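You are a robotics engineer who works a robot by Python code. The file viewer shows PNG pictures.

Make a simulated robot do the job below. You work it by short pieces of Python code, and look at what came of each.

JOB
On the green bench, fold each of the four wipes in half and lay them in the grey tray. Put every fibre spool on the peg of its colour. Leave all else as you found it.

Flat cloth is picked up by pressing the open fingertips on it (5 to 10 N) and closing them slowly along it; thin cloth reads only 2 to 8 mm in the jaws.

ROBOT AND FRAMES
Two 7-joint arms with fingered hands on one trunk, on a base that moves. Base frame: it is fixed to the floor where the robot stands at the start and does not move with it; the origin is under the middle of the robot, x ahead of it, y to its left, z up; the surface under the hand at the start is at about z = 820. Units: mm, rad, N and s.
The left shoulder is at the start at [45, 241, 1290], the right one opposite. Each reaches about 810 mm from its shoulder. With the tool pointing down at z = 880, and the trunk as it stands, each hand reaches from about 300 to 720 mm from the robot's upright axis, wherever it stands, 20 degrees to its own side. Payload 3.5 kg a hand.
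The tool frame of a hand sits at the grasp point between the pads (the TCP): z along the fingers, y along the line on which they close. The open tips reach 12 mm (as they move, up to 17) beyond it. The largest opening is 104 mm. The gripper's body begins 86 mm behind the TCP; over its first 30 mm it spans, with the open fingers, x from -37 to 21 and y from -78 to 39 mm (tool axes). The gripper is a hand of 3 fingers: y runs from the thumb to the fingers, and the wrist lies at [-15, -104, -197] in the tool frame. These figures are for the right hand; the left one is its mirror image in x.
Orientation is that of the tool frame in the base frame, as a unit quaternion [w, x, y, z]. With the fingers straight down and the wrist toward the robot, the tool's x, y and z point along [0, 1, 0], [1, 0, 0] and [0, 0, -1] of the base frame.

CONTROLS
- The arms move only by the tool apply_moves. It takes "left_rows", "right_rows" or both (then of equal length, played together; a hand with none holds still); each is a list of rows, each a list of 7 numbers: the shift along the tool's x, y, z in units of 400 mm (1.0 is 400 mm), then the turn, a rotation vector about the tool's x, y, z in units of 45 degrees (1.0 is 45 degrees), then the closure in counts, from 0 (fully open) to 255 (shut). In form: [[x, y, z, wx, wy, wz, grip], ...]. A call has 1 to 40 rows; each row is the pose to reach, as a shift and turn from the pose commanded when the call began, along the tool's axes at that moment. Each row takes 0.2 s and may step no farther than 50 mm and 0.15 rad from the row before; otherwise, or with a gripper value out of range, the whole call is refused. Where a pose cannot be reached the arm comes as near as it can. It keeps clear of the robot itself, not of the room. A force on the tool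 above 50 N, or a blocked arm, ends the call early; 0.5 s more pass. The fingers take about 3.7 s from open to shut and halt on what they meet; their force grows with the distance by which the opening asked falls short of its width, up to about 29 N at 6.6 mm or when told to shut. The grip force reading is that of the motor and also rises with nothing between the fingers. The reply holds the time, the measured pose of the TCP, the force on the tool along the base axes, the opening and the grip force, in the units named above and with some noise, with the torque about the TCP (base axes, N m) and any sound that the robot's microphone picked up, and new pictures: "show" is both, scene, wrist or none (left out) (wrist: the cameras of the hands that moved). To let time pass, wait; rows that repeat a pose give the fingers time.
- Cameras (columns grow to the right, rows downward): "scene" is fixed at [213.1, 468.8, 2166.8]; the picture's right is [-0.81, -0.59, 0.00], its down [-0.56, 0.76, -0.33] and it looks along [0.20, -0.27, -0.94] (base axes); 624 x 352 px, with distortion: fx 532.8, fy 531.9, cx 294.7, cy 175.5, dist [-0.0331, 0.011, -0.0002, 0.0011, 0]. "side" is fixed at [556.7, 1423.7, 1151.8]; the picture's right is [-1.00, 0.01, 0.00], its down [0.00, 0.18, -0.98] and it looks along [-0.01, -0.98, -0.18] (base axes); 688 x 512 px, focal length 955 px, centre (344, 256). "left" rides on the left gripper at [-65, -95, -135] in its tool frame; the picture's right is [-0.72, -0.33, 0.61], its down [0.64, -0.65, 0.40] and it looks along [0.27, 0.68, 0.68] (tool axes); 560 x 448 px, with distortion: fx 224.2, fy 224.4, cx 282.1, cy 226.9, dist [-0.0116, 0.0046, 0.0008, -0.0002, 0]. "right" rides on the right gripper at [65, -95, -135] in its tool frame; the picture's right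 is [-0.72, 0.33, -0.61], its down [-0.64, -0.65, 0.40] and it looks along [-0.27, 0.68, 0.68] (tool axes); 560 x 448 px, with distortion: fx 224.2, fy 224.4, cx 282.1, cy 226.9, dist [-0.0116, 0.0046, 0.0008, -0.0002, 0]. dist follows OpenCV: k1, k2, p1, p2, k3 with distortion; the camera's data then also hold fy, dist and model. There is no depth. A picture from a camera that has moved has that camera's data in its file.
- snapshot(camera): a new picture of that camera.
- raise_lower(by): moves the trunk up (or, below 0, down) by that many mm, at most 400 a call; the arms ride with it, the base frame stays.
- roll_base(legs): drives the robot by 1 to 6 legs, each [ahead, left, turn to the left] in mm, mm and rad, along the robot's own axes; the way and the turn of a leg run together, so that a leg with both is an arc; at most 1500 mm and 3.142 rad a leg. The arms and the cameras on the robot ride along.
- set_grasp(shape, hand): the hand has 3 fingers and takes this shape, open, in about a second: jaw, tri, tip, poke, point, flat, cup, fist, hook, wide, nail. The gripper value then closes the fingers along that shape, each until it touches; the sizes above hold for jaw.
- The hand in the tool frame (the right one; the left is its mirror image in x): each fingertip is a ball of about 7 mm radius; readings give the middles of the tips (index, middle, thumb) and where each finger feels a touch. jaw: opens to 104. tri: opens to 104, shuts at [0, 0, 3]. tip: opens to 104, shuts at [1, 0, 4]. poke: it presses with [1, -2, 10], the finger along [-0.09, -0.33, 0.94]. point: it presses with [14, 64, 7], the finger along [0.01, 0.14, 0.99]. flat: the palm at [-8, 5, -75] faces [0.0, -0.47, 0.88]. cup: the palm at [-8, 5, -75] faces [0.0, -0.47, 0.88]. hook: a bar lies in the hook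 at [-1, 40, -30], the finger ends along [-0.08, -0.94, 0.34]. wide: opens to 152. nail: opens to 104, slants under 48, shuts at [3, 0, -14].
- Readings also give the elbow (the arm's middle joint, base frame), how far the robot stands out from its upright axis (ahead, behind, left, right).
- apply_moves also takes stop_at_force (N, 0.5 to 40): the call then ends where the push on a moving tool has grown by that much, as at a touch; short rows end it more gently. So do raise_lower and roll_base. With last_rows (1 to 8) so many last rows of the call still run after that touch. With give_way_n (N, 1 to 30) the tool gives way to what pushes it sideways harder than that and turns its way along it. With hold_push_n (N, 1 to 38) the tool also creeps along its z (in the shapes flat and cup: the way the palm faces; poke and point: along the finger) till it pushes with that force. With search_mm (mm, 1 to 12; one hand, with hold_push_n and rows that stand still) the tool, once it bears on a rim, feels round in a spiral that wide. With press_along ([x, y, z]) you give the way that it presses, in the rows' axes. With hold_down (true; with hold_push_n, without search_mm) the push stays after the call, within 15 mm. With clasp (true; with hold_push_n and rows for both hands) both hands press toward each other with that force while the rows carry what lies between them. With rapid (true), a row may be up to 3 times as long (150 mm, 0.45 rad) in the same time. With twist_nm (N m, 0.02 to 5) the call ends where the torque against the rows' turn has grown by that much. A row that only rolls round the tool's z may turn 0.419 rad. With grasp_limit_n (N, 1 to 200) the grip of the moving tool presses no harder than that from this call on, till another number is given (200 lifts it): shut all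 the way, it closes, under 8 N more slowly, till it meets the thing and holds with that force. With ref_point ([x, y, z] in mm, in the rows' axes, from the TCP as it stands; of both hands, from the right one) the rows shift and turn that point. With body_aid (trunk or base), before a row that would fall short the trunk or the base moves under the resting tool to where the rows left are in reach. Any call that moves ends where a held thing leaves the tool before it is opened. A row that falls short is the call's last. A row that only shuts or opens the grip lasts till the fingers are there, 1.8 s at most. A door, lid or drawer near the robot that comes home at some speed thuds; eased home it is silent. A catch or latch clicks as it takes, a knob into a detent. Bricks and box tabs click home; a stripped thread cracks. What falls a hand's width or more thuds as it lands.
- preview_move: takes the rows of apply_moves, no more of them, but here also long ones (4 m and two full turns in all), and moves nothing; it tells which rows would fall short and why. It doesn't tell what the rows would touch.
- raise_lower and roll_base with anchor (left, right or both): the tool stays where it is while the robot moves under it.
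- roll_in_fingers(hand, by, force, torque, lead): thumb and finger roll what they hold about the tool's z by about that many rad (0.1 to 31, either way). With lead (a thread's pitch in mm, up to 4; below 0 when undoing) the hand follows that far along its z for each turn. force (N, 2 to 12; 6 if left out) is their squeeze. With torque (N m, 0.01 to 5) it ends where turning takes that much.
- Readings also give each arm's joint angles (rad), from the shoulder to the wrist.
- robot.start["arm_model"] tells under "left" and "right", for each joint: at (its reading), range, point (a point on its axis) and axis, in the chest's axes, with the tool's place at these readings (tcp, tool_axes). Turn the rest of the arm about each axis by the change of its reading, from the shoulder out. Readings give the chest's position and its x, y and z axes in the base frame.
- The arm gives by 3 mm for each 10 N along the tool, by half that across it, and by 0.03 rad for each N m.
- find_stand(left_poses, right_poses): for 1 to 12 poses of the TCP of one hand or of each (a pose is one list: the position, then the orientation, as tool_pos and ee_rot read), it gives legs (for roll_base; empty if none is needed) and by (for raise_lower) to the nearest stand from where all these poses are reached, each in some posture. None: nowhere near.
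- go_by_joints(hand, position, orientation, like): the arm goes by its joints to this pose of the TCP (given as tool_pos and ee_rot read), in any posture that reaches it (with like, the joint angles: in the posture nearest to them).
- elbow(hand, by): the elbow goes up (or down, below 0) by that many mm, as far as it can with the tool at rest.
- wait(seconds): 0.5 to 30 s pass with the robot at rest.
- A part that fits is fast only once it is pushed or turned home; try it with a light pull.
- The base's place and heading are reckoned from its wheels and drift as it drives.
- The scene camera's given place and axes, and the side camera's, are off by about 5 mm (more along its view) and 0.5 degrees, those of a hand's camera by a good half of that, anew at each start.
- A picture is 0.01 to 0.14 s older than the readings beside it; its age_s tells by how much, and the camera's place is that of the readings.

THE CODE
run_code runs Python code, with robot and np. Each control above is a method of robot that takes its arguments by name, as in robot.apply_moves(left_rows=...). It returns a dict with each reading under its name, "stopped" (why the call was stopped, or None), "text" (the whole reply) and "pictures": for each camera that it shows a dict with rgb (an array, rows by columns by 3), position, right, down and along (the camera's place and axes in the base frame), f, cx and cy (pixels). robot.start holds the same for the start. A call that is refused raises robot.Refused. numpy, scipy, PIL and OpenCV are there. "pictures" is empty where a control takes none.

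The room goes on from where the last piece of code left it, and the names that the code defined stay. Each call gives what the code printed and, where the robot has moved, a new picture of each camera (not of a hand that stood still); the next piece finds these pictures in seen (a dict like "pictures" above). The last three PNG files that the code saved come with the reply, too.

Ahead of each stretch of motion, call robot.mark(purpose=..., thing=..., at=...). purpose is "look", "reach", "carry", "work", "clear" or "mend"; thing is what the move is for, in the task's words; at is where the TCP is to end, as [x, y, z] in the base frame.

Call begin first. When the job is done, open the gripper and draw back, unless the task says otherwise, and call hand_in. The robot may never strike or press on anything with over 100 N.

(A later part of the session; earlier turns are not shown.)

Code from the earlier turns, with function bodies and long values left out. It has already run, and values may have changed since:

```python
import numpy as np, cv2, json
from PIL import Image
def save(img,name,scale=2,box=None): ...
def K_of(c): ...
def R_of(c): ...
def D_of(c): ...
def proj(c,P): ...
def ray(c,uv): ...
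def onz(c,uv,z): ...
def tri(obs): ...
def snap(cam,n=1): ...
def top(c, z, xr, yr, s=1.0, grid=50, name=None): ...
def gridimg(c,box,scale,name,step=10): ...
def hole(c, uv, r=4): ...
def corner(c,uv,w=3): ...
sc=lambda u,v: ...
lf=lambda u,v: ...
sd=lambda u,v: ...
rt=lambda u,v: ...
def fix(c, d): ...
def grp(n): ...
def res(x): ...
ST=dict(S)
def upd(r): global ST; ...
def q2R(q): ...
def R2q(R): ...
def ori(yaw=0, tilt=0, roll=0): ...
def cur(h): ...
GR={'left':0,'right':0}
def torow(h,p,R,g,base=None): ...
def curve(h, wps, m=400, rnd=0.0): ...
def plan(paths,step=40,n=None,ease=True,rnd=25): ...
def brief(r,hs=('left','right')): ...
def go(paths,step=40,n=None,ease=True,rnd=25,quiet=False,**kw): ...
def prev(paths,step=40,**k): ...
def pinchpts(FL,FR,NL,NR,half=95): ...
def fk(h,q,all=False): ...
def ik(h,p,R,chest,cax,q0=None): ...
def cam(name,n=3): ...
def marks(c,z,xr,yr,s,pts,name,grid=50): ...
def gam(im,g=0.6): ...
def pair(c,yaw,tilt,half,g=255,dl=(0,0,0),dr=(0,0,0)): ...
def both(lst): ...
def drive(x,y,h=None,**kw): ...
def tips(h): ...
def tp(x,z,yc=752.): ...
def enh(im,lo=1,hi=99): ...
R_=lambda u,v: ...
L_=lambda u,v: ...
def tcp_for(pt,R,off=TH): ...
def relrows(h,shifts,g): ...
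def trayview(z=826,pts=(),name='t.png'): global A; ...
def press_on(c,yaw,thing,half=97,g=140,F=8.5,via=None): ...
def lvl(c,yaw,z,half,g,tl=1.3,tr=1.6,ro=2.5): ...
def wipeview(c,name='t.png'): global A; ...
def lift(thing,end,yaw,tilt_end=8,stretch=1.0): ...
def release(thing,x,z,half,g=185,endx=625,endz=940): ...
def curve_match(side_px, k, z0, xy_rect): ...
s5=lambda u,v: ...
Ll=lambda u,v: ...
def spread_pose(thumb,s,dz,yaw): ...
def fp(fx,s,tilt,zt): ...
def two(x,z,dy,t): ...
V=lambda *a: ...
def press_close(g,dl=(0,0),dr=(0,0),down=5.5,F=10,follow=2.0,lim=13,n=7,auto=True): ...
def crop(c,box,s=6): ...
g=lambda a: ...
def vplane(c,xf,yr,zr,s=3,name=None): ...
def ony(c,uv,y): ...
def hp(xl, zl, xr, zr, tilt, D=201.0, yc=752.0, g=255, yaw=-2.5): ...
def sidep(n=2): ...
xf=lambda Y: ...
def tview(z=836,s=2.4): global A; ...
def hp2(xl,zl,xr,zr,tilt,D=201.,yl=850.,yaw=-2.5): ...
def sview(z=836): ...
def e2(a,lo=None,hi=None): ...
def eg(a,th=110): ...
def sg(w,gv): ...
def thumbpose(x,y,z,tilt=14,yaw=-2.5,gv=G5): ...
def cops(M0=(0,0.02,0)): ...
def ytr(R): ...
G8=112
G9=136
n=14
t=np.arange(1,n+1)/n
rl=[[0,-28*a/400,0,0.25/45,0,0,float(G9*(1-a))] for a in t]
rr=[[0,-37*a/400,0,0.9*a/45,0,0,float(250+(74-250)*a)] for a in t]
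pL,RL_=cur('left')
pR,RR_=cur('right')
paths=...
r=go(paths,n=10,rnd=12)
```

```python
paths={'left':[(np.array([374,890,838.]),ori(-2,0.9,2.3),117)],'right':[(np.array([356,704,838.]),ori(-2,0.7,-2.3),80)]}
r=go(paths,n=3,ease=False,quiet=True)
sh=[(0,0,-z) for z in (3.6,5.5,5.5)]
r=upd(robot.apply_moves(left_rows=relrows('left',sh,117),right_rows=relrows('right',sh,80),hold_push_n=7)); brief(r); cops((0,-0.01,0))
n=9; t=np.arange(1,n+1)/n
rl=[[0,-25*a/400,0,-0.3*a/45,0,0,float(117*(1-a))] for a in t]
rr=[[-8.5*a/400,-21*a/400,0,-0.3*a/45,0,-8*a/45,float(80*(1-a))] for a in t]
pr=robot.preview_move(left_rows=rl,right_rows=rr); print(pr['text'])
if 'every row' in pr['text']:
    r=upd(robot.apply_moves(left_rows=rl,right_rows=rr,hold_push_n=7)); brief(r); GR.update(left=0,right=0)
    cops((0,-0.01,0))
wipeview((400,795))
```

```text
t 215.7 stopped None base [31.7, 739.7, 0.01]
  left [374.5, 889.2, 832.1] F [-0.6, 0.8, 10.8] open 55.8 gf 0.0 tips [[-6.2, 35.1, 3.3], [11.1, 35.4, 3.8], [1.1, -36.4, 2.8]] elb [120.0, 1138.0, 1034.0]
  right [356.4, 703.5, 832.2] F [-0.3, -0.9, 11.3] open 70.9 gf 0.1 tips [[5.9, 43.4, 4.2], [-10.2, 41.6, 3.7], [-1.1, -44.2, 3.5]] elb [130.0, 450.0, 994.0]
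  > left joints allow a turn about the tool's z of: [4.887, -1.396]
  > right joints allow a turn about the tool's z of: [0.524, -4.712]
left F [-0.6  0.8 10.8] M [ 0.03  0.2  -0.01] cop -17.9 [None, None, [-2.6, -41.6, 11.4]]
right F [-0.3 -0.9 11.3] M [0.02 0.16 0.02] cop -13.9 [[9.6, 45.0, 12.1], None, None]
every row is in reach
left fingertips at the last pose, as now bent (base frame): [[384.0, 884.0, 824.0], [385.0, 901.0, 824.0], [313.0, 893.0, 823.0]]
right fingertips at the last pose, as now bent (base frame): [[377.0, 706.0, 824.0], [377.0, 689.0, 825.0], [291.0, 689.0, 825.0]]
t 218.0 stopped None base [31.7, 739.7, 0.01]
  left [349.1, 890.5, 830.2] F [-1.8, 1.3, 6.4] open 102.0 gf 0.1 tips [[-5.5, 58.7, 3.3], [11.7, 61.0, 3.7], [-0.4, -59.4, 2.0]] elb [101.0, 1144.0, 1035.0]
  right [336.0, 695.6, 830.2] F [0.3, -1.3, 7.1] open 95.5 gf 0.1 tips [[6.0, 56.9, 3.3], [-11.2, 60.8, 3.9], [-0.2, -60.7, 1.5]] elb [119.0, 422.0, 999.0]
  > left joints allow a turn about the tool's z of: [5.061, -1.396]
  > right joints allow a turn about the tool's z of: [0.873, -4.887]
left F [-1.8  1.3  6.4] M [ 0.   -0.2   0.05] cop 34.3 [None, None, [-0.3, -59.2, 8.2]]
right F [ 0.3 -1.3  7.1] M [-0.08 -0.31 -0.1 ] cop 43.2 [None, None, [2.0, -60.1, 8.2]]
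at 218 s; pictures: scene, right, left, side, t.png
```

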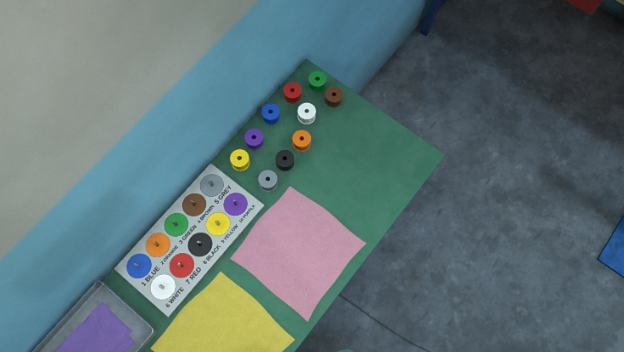

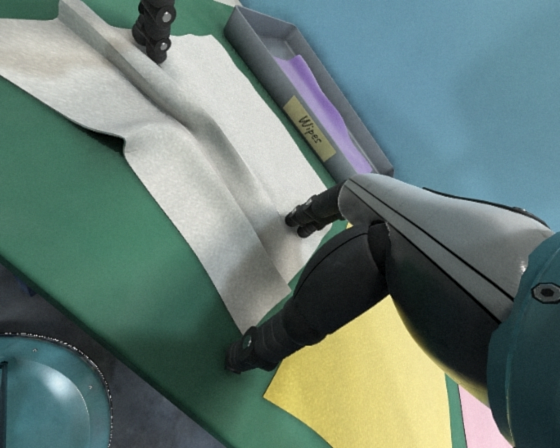

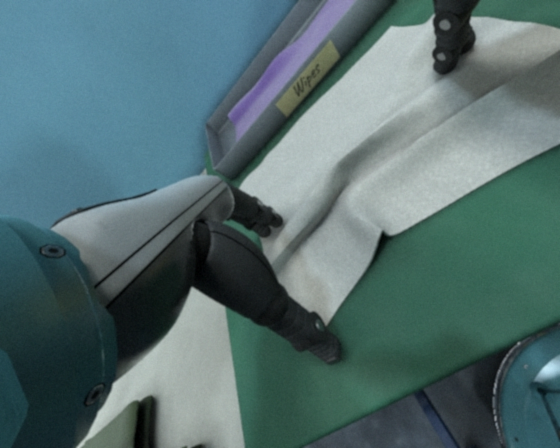

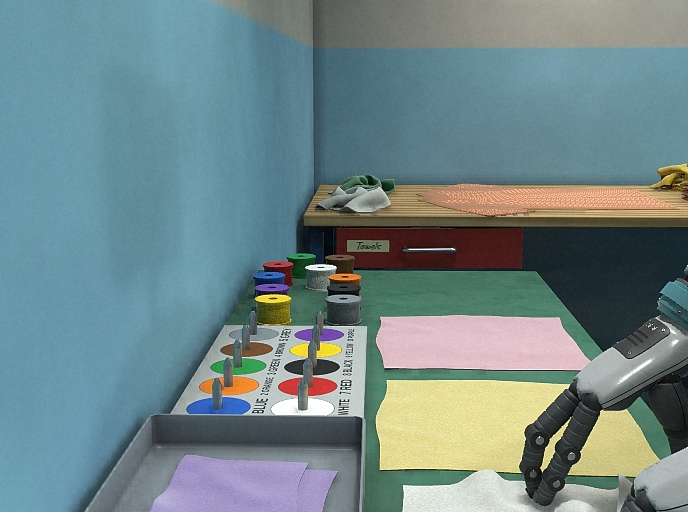

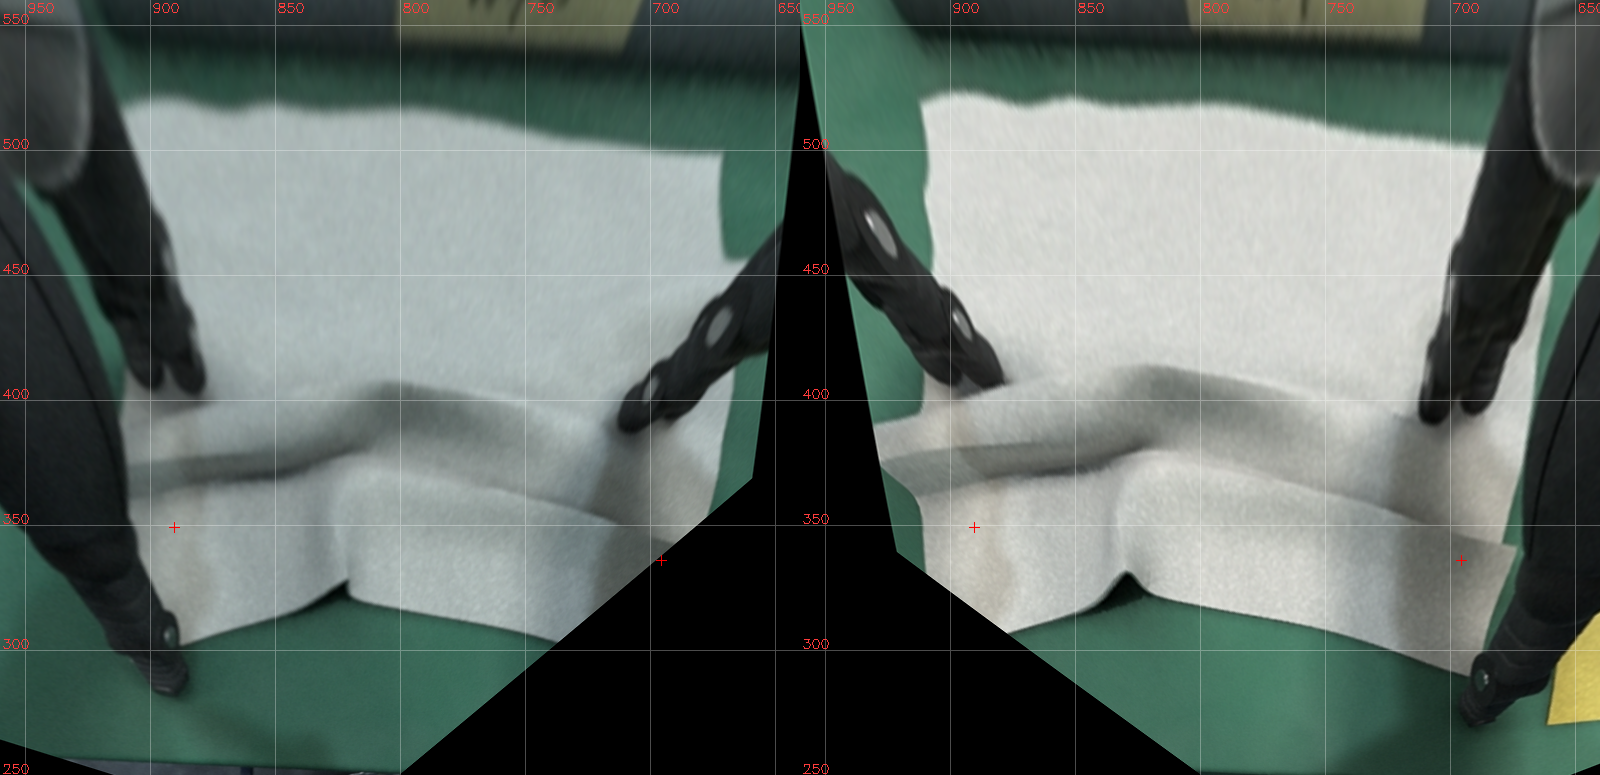

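```python
def tpose(h,x,y,z,tilt,yaw,gv=0,t=(0,-59.5,2)):
    R=ori(yaw,tilt); return (np.array([x,y,z])-R.apply(t),R,gv)
pL,RL_=cur('left'); pR,RR_=cur('right')
a={'left':[(pL+[3,0,16],ori(-2,3,1),0),tpose('left',312,895,847,7,-2),tpose('left',312,895,838,7,-2)],
   'right':[(pR+[3,2,16],ori(6,3,-1),0),tpose('right',304,704,847,7,6),tpose('right',304,704,838,7,6)]}
e={'left':a['left']+[tpose('left',283,898,829.5,7,-2)],'right':a['right']+[tpose('right',268,690,829.5,7,6)]}
pr=prev(e,step=30)
if 'every row' in pr['text']:
    r=go(a,step=18,rnd=6); print(tips('left')[2].round(1),tips('right')[2].round(1))
    sh={h:[(0,0,-(tips(h)[2][2]-829.7)*k) for k in (0.65,1,1)] for h in('left','right')}
    r=upd(robot.apply_moves(left_rows=relrows('left',sh['left'],0),right_rows=relrows('right',sh['right'],0),hold_push_n=4)); brief(r)
    print(tips('left')[2].round(1),tips('right')[2].round(1))
    t=np.linspace(0,1,6)[1:]
    r=upd(robot.apply_moves(left_rows=relrows('left',[(-31*k,3*k,0) for k in t],0),right_rows=relrows('right',[(-38*k,-14*k,0) for k in t],0),hold_push_n=4)); brief(r)
    print(tips('left')[2].round(1),tips('right')[2].round(1))
    wipeview((400,795))
```

```text
5 rows: every row is in reach
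left fingertips at the last pose, as now bent (base frame): [[400.0, 888.0, 839.0], [403.0, 905.0, 840.0], [283.0, 899.0, 827.0]]
right fingertips at the last pose, as now bent (base frame): [[382.0, 708.0, 839.0], [387.0, 692.0, 838.0], [267.0, 689.0, 828.0]]
t 220.4 stopped None base [31.7, 739.7, 0.01]
  left [371.0, 893.5, 844.1] F [-0.2, 0.2, 0.0] open 100.2 gf 0.0 tips [[-6.1, 57.8, 3.3], [10.9, 58.7, 4.6], [-1.4, -60.2, 1.0]] elb [100.0, 1152.0, 1040.0]
  right [360.8, 709.9, 844.0] F [-0.2, -0.2, 0.5] open 101.8 gf 0.1 tips [[6.1, 57.8, 3.0], [-10.8, 59.2, 3.5], [1.2, -59.7, 0.7]] elb [126.0, 427.0, 998.0]
  > left joints allow a turn about the tool's z of: [5.236, -1.396]
  > right joints allow a turn about the tool's z of: [0.698, -5.061]
[311.3 894.3 836.1] [301.7 704.7 836.9]
t 221.5 stopped None base [31.7, 739.7, 0.01]
  left [372.1, 893.1, 835.7] F [1.1, 0.4, 5.8] open 100.3 gf 0.0 tips [[-6.1, 57.8, 3.3], [10.9, 58.7, 4.6], [0.2, -60.1, 1.2]] elb [100.0, 1150.0, 1039.0]
  right [361.6, 710.5, 835.4] F [0.7, 0.8, 6.2] open 100.0 gf 0.0 tips [[6.1, 57.8, 3.0], [-10.8, 59.2, 3.5], [-0.4, -60.4, 1.0]] elb [126.0, 428.0, 998.0]
  > left joints allow a turn about the tool's z of: [5.236, -1.396]
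  > right joints allow a turn about the tool's z of: [0.698, -5.061]
[312.5 895.5 828. ] [302.  703.7 828.3]
t 223.0 stopped None base [31.7, 739.7, 0.01]
  left [342.7, 896.1, 834.7] F [4.0, -0.4, 6.3] open 100.8 gf 0.0 tips [[-6.1, 57.8, 3.3], [10.9, 58.7, 4.6], [0.8, -60.4, -0.2]] elb [78.0, 1158.0, 1043.0]
  right [325.0, 696.3, 835.2] F [2.7, 2.0, 5.0] open 96.2 gf 0.2 tips [[6.1, 57.8, 3.0], [-10.8, 59.2, 3.5], [-0.4, -60.4, 1.0]] elb [98.0, 409.0, 1000.0]
  > left joints allow a turn about the tool's z of: [5.411, -1.396]
  > right joints allow a turn about the tool's z of: [0.0, -5.411]
[282.7 899.  828.1] [265.4 689.6 828. ]
at 223 s; pictures: scene, right, left, side, t.png
```

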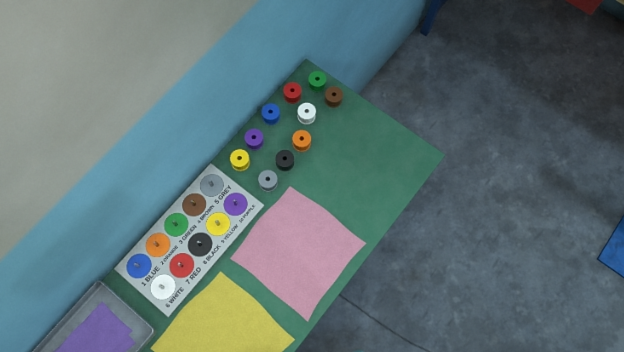

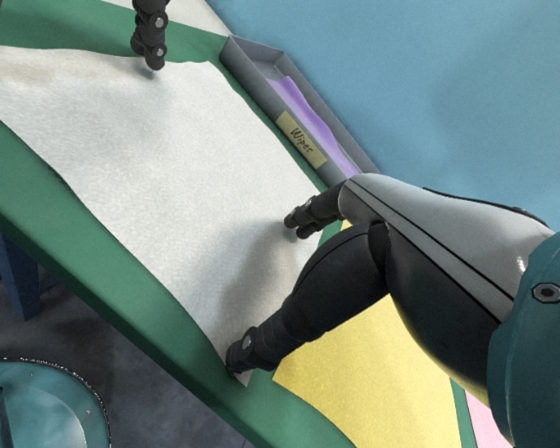

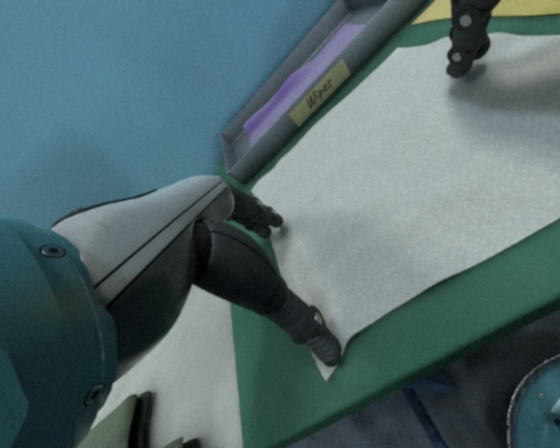

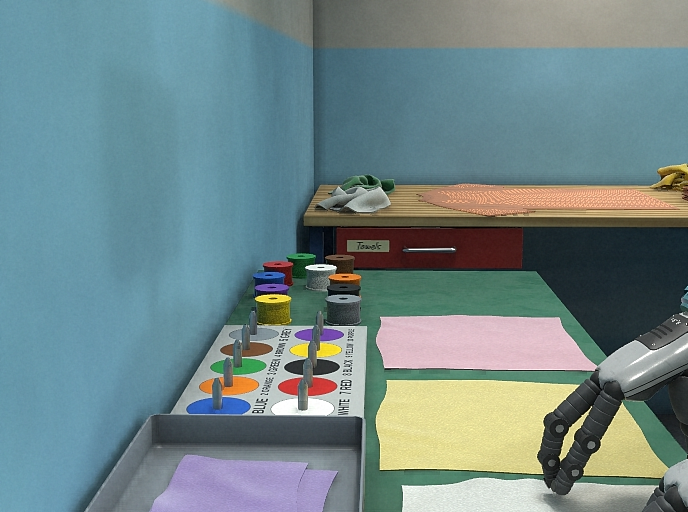

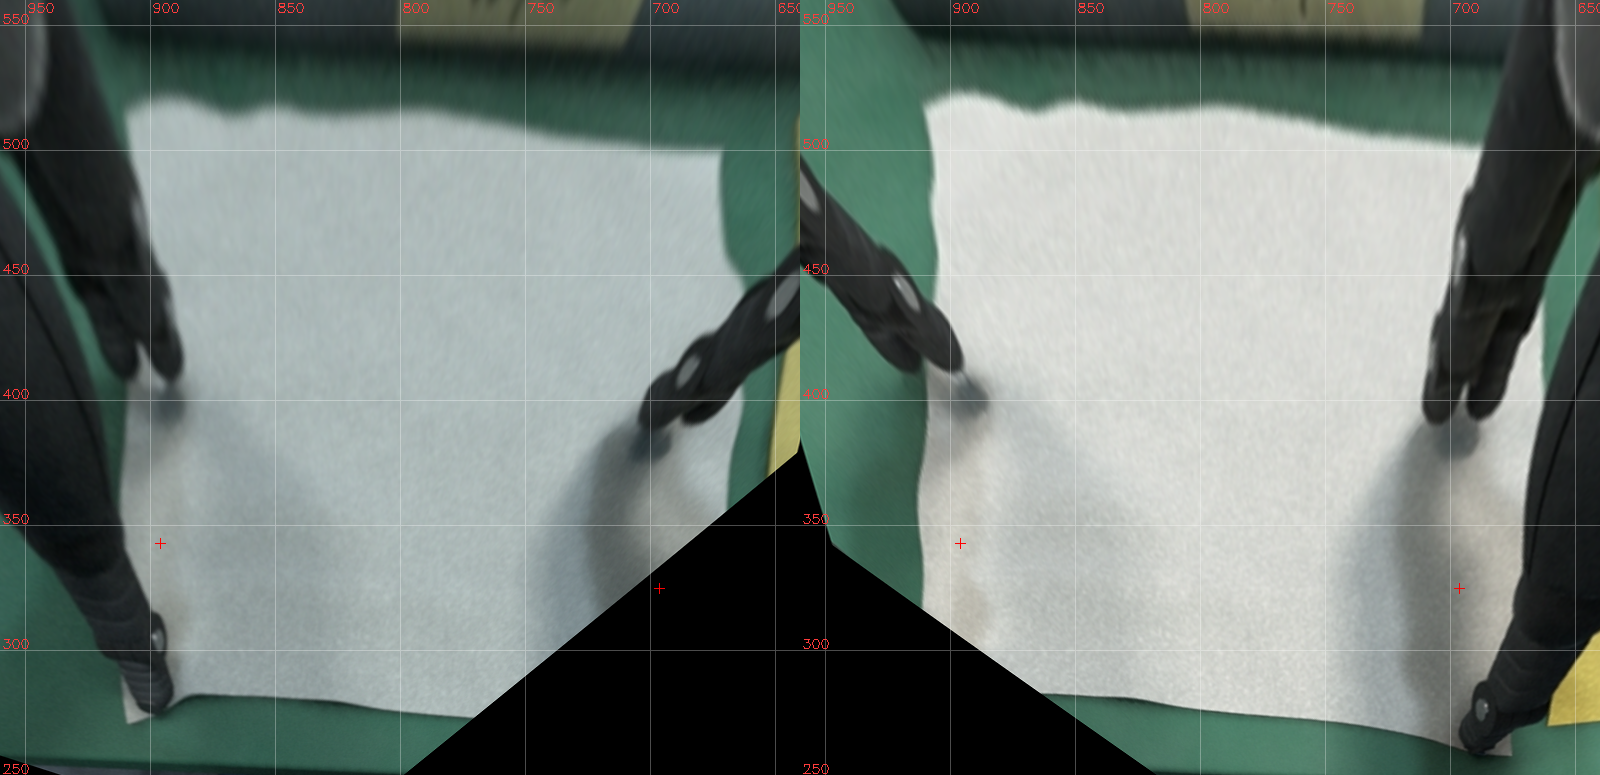

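```python
GP=138; cw=(390.7,788); yw=-5.2
robot.mark(purpose='reach',thing='white wipe',at=[390.7,788.,832.5])
pL,RL_=cur('left'); pR,RR_=cur('right')
w0=((pL+[4,0,18],RL_,10),(pR+[4,0,18],RR_,10))
w1=lvl(cw,yw,862,96,GP,0.55,0.7,2.3)
r=go(both([w0,w1]),n=11,rnd=10)
print([ytr(cur(h)[1]) for h in('left','right')])
wipeview((400,790))
```

```text
t 226.1 stopped None base [31.7, 739.7, 0.01]
  left [396.9, 883.6, 859.6] F [0.0, 0.4, -0.3] open 49.0 gf 0.1 tips [[-5.8, 31.5, 4.2], [11.2, 31.0, 4.0], [0.3, -32.3, 2.9]] elb [137.0, 1133.0, 1035.0]
  right [380.6, 692.3, 860.2] F [-0.4, 0.1, -0.3] open 48.8 gf 0.1 tips [[6.3, 30.8, 4.1], [-10.7, 32.2, 3.9], [-0.1, -31.4, 3.5]] elb [139.0, 457.0, 995.0]
  > left joints allow a turn about the tool's z of: [4.363, -1.222]
  > right joints allow a turn about the tool's z of: [0.524, -4.712]
[array([-5.37,  0.93,  2.56]), array([-4.6 ,  0.84, -2.8 ])]
at 226 s; pictures: scene, right, left, side, t.png
```

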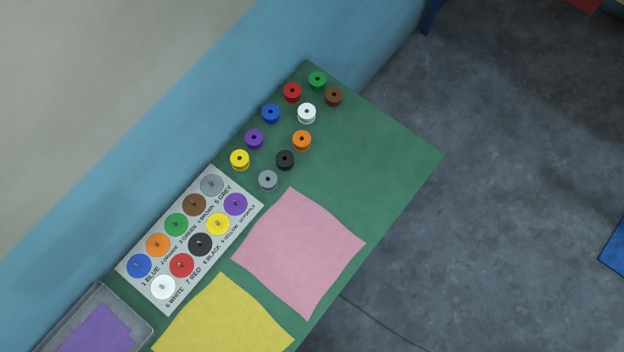

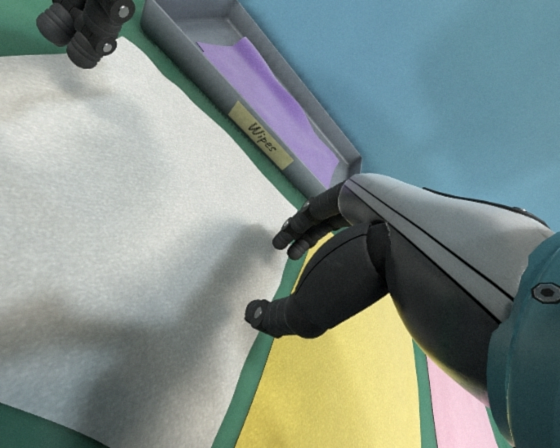

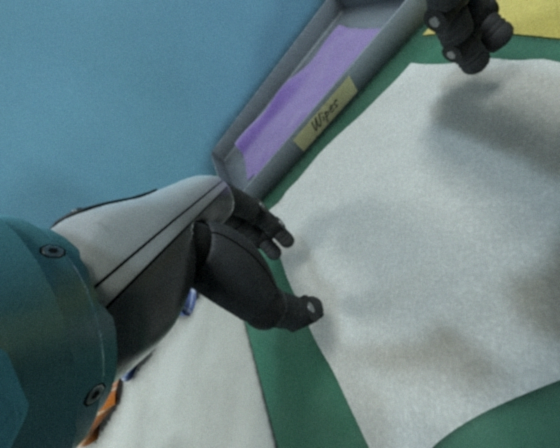

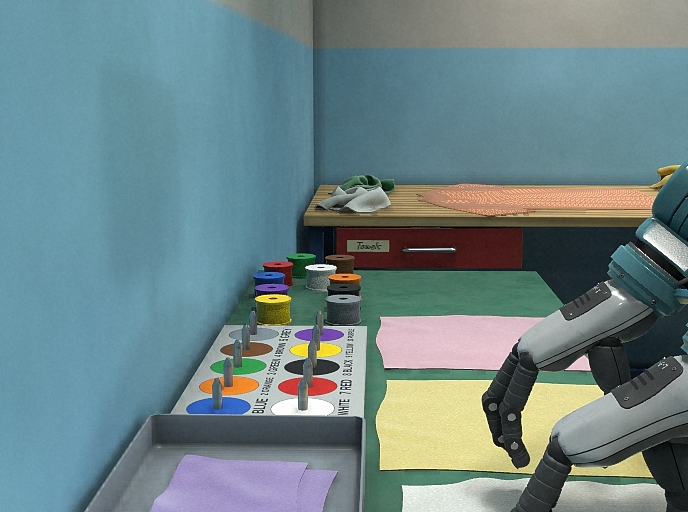

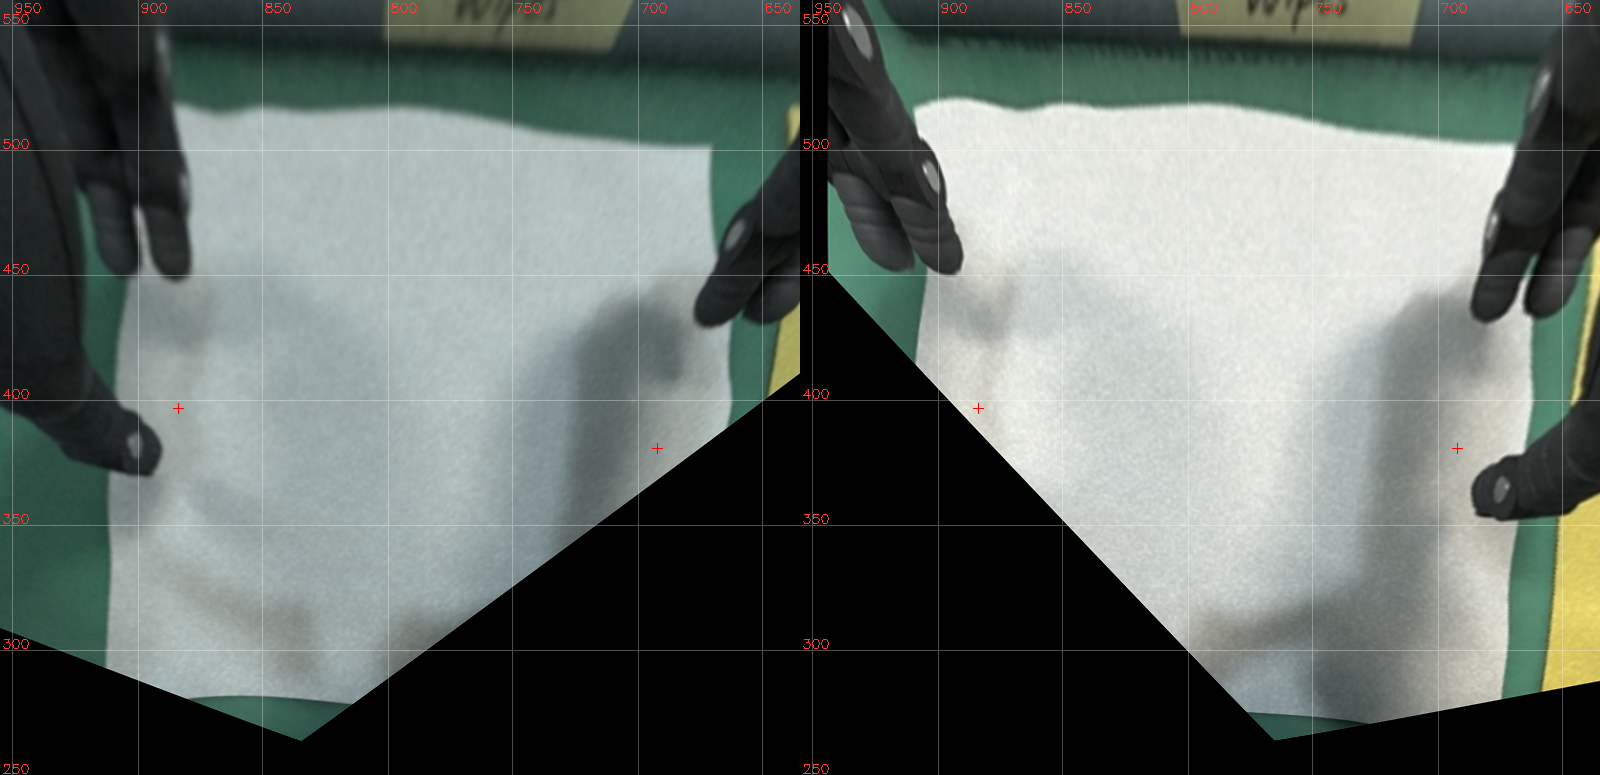

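```python
cw=(391,788); yw=-4.8
w2=lvl(cw,yw,838,96,GP,0.6,0.7,2.3)
r=go(both([w2]),n=3,ease=False,quiet=True)
print([ytr(cur(h)[1]) for h in('left','right')],ST['left_tool_pos'],ST['right_tool_pos'])
cop=press_close(GP,F=10,auto=False)
print([ytr(cur(h)[1]) for h in('left','right')]); print(tips('left').round(1),tips('right').round(1))
```

```text
[array([-4.88,  0.55,  2.3 ]), array([-5.17,  0.99, -2.15])] [399.5, 884.1, 837.9] [383.0, 692.0, 838.4]
t 228.2 stopped None base [31.7, 739.7, 0.01]
  left [399.8, 883.4, 832.6] F [-0.5, 0.4, 8.6] open 47.8 gf 0.0 tips [[-6.5, 31.6, 4.3], [11.2, 31.0, 4.0], [0.3, -32.3, 2.9]] elb [136.0, 1130.0, 1032.0]
  right [382.9, 693.0, 833.1] F [-0.2, -0.4, 10.9] open 47.9 gf 0.0 tips [[6.3, 30.8, 4.1], [-10.7, 31.2, 3.9], [-1.1, -31.9, 3.1]] elb [133.0, 456.0, 993.0]
  > left joints allow a turn about the tool's z of: [4.363, -1.396]
  > right joints allow a turn about the tool's z of: [0.524, -4.538]
left cop -19.1 [0.05 0.17 0.06]
right cop -25.5 [0.07 0.28 0.05]
[array([-4.79,  0.48,  2.21]), array([-5.09,  0.73, -1.91])]
[[430.8 874.5 828.3]
 [431.7 892.1 829.3]
 [367.7 886.5 829.4]] [[414.2 696.4 829.2]
 [413.1 679.4 830. ]
 [351.1 694.6 829.6]]
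at 228 s; pictures: scene, right, left, side
```

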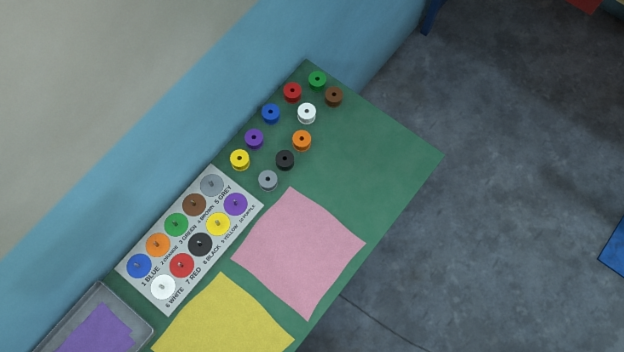

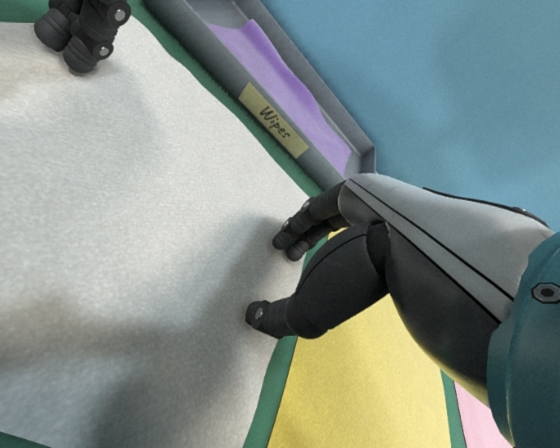

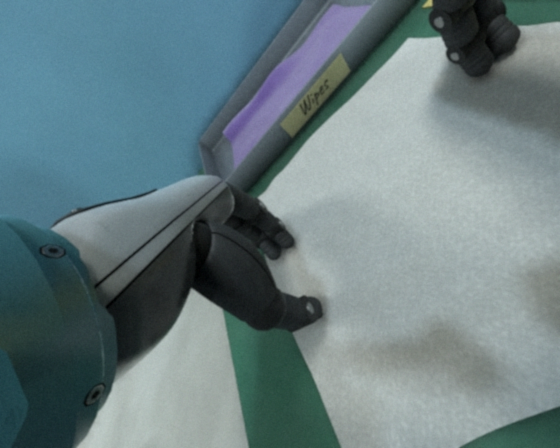

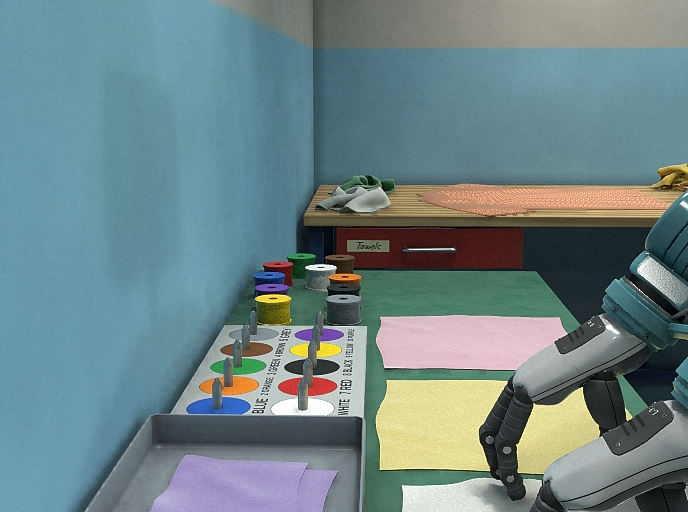

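```python
robot.mark(purpose='work',thing='white wipe',at=[391.,788.,832.])
zs=np.linspace(0.4,2.0,10); gs=[GP]+[255]*9
rl=[[0,0,(z+0.3)/400,0.2/45,0,0,gv] for z,gv in zip(zs,gs)]
rr=[[0,0,(z-0.1)/400,0.36/45,0,0,gv] for z,gv in zip(zs,gs)]
r=upd(robot.apply_moves(left_rows=rl,right_rows=rr,grasp_limit_n=13)); brief(r); GR.update(left=255,right=255)
cops((0,-0.01,0))
wipeview((400,790))
A={'left':cam('left',4),'right':cam('right',4)}
Image.fromarray(np.hstack([g(crop(A['left'],(260,0,560,400),3)),g(crop(A['right'],(0,0,300,400),3))])).save('a.png')
```

```text
t 232.1 stopped None base [31.7, 739.7, 0.01]
  left [402.7, 883.7, 833.6] F [4.4, 0.5, 13.1] open 5.8 gf 12.9 tips [[-5.9, 5.1, 1.8], [10.5, 3.2, 3.8], [-1.5, -10.5, 1.1]] elb [138.0, 1130.0, 1032.0]
  right [383.6, 693.7, 832.4] F [-0.6, 1.5, 11.7] open 2.5 gf 13.3 tips [[6.2, 2.2, 1.9], [-11.6, 0.2, 2.3], [0.0, -12.6, 1.5]] elb [133.0, 456.0, 994.0]
  > left joints allow a turn about the tool's z of: [4.363, -1.396]
  > right joints allow a turn about the tool's z of: [0.524, -4.538]
left F [ 4.4  0.5 13.1] M [ 0.13 -0.12 -0.03] cop 5.5 [None, None, [-0.3, -59.2, 8.2]]
right F [-0.6  1.5 11.7] M [-0.01  0.1   0.04] cop -8.0 [None, None, [2.0, -60.1, 8.2]]
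at 232 s; pictures: scene, right, left, side, t.png, a.png
```

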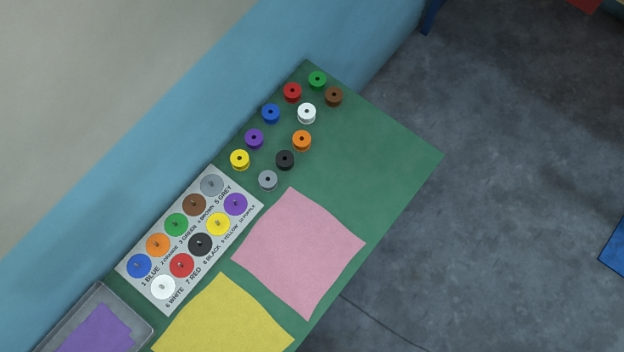

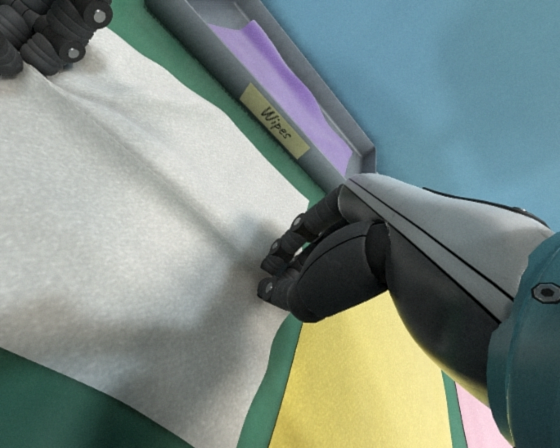

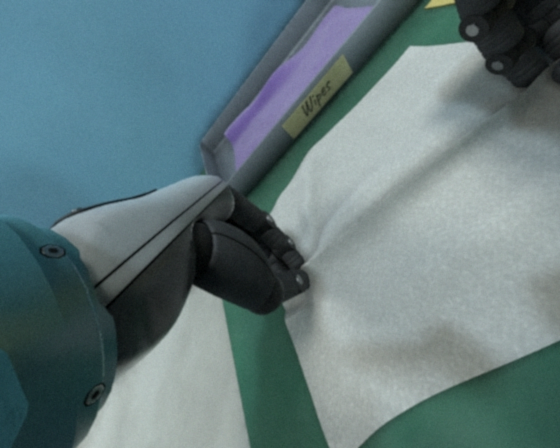

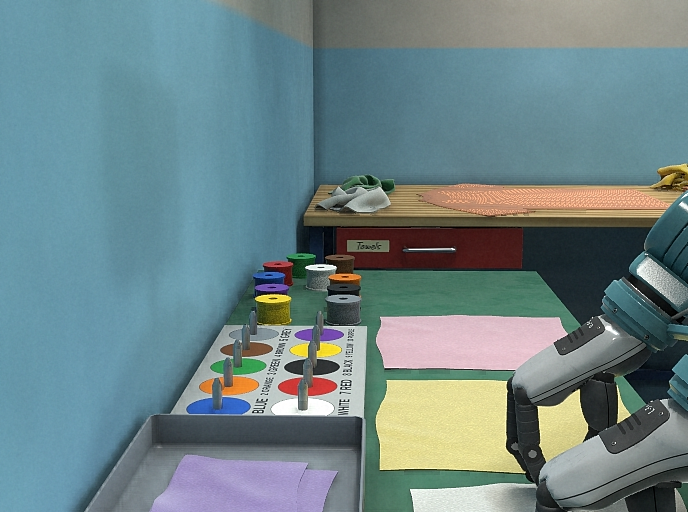

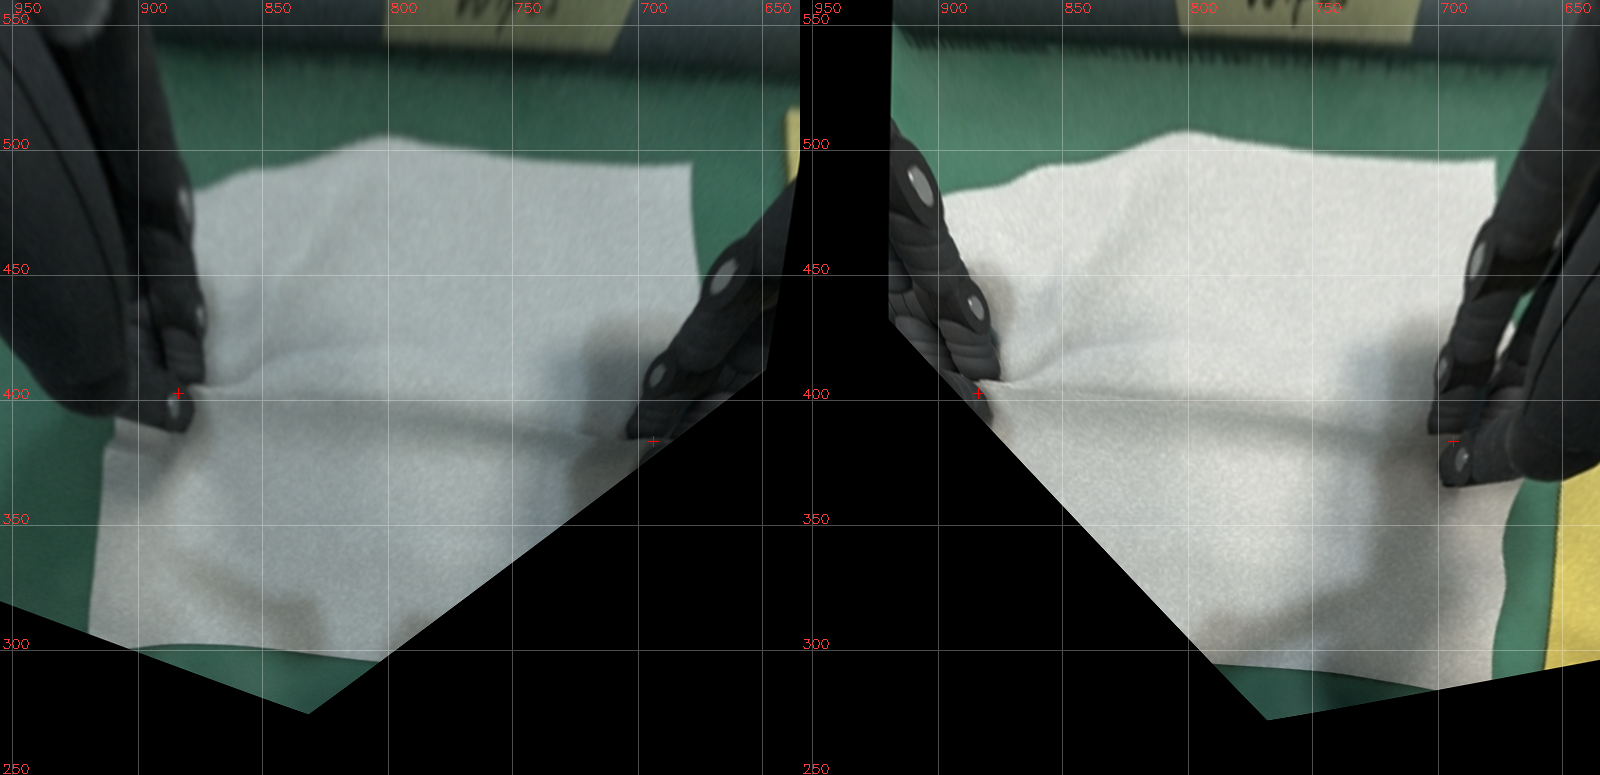

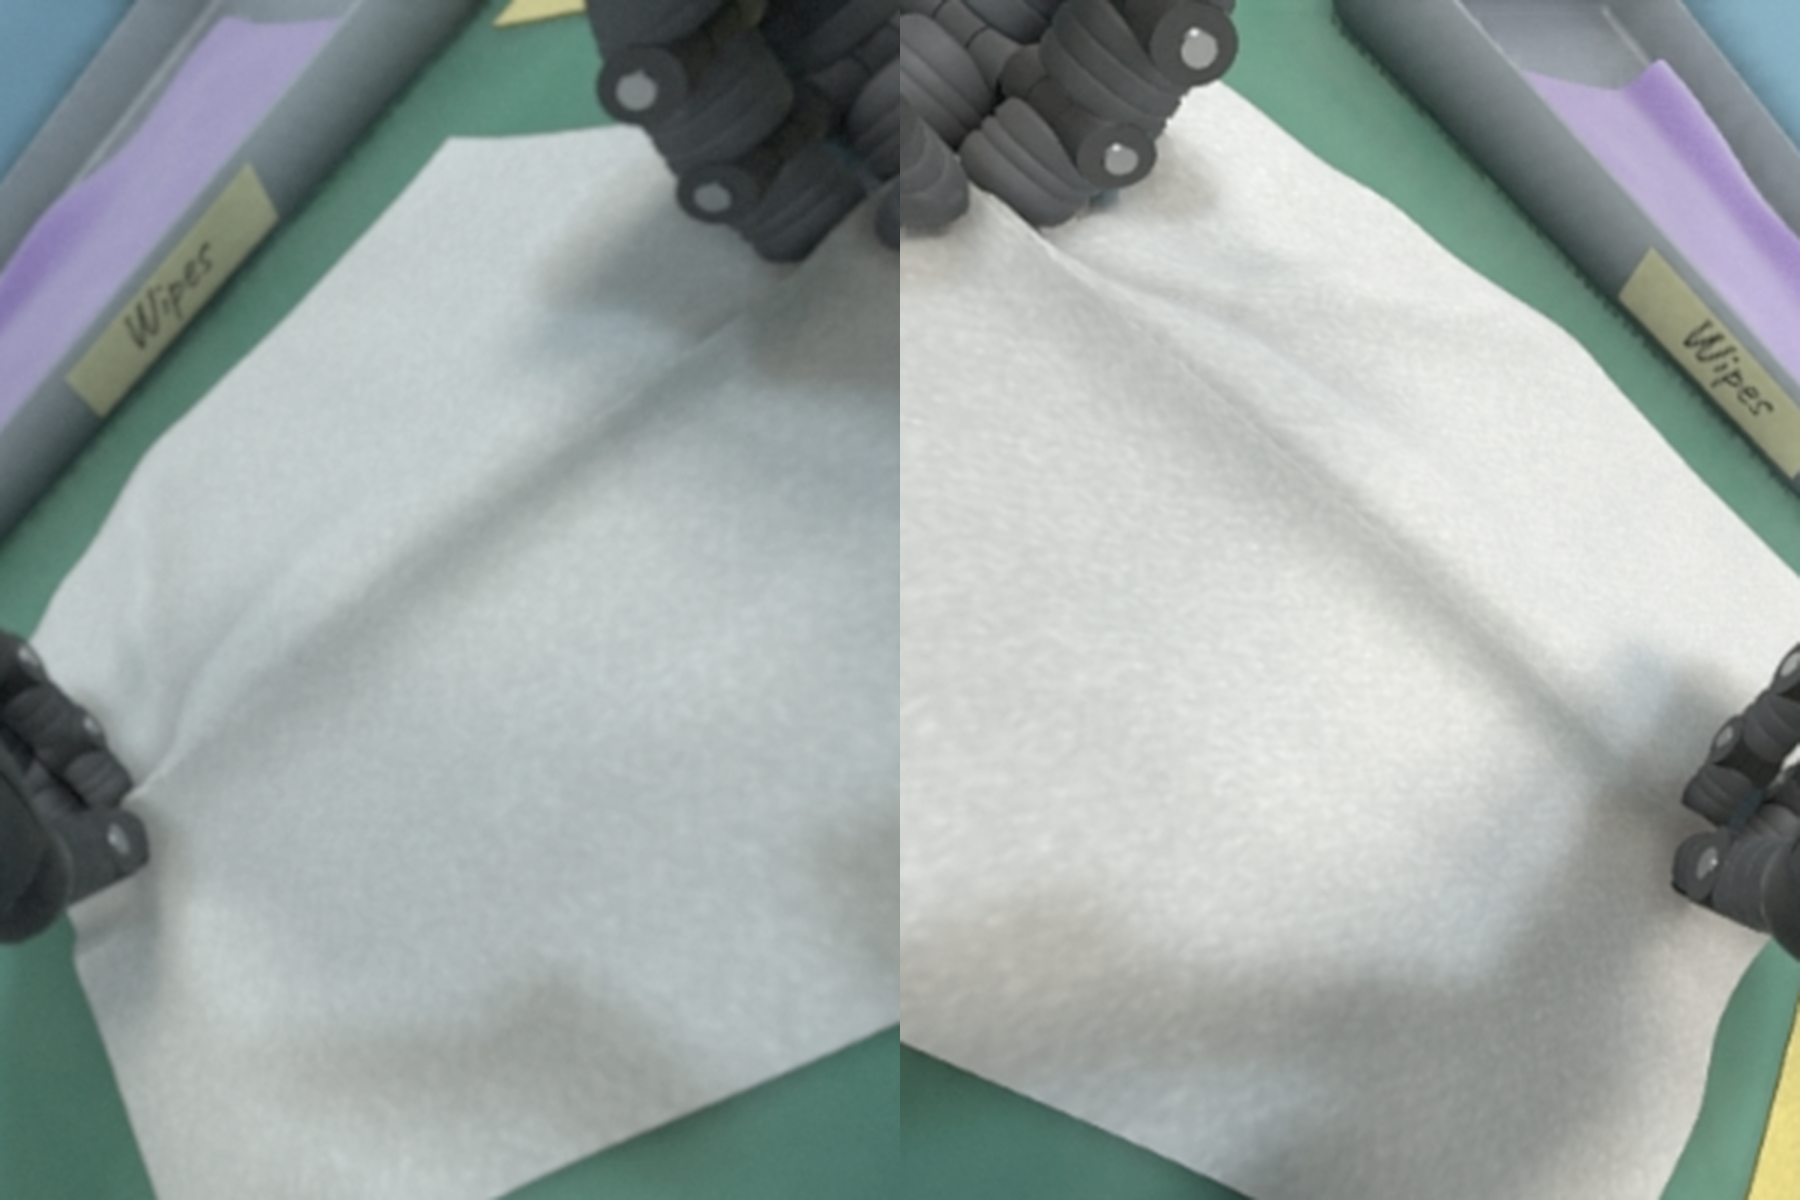

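```python
robot.mark(purpose='work',thing='white wipe',at=[391.,788.,852.])
sh=[(0,0,z) for z in (2,3.5,4.5,8,15,24)]
r=upd(robot.apply_moves(left_rows=relrows('left',sh,255),right_rows=relrows('right',sh,255))); brief(r)
wipeview((400,790))
A={'left':cam('left',4),'right':cam('right',4)}
Image.fromarray(np.hstack([g(crop(A['left'],(260,0,560,400),3)),g(crop(A['right'],(0,0,300,400),3))])).save('a.png')
```

```text
t 233.9 stopped None base [31.7, 739.7, 0.01]
  left [399.2, 883.7, 850.7] F [-0.3, -1.4, -0.3] open 1.7 gf 12.8 tips [[-6.2, 6.5, 3.0], [11.9, -3.3, 2.5], [-1.0, -9.1, 0.9]] elb [140.0, 1132.0, 1034.0]
  right [382.8, 692.2, 850.9] F [0.2, 1.8, -0.1] open 1.8 gf 13.1 tips [[6.2, 2.2, 1.9], [-11.6, -1.4, 2.9], [0.0, -12.6, 1.5]] elb [135.0, 458.0, 994.0]
  > left joints allow a turn about the tool's z of: [4.363, -1.222]
  > right joints allow a turn about the tool's z of: [0.524, -4.538]
at 234 s; pictures: scene, right, left, side, t.png, a.png
```

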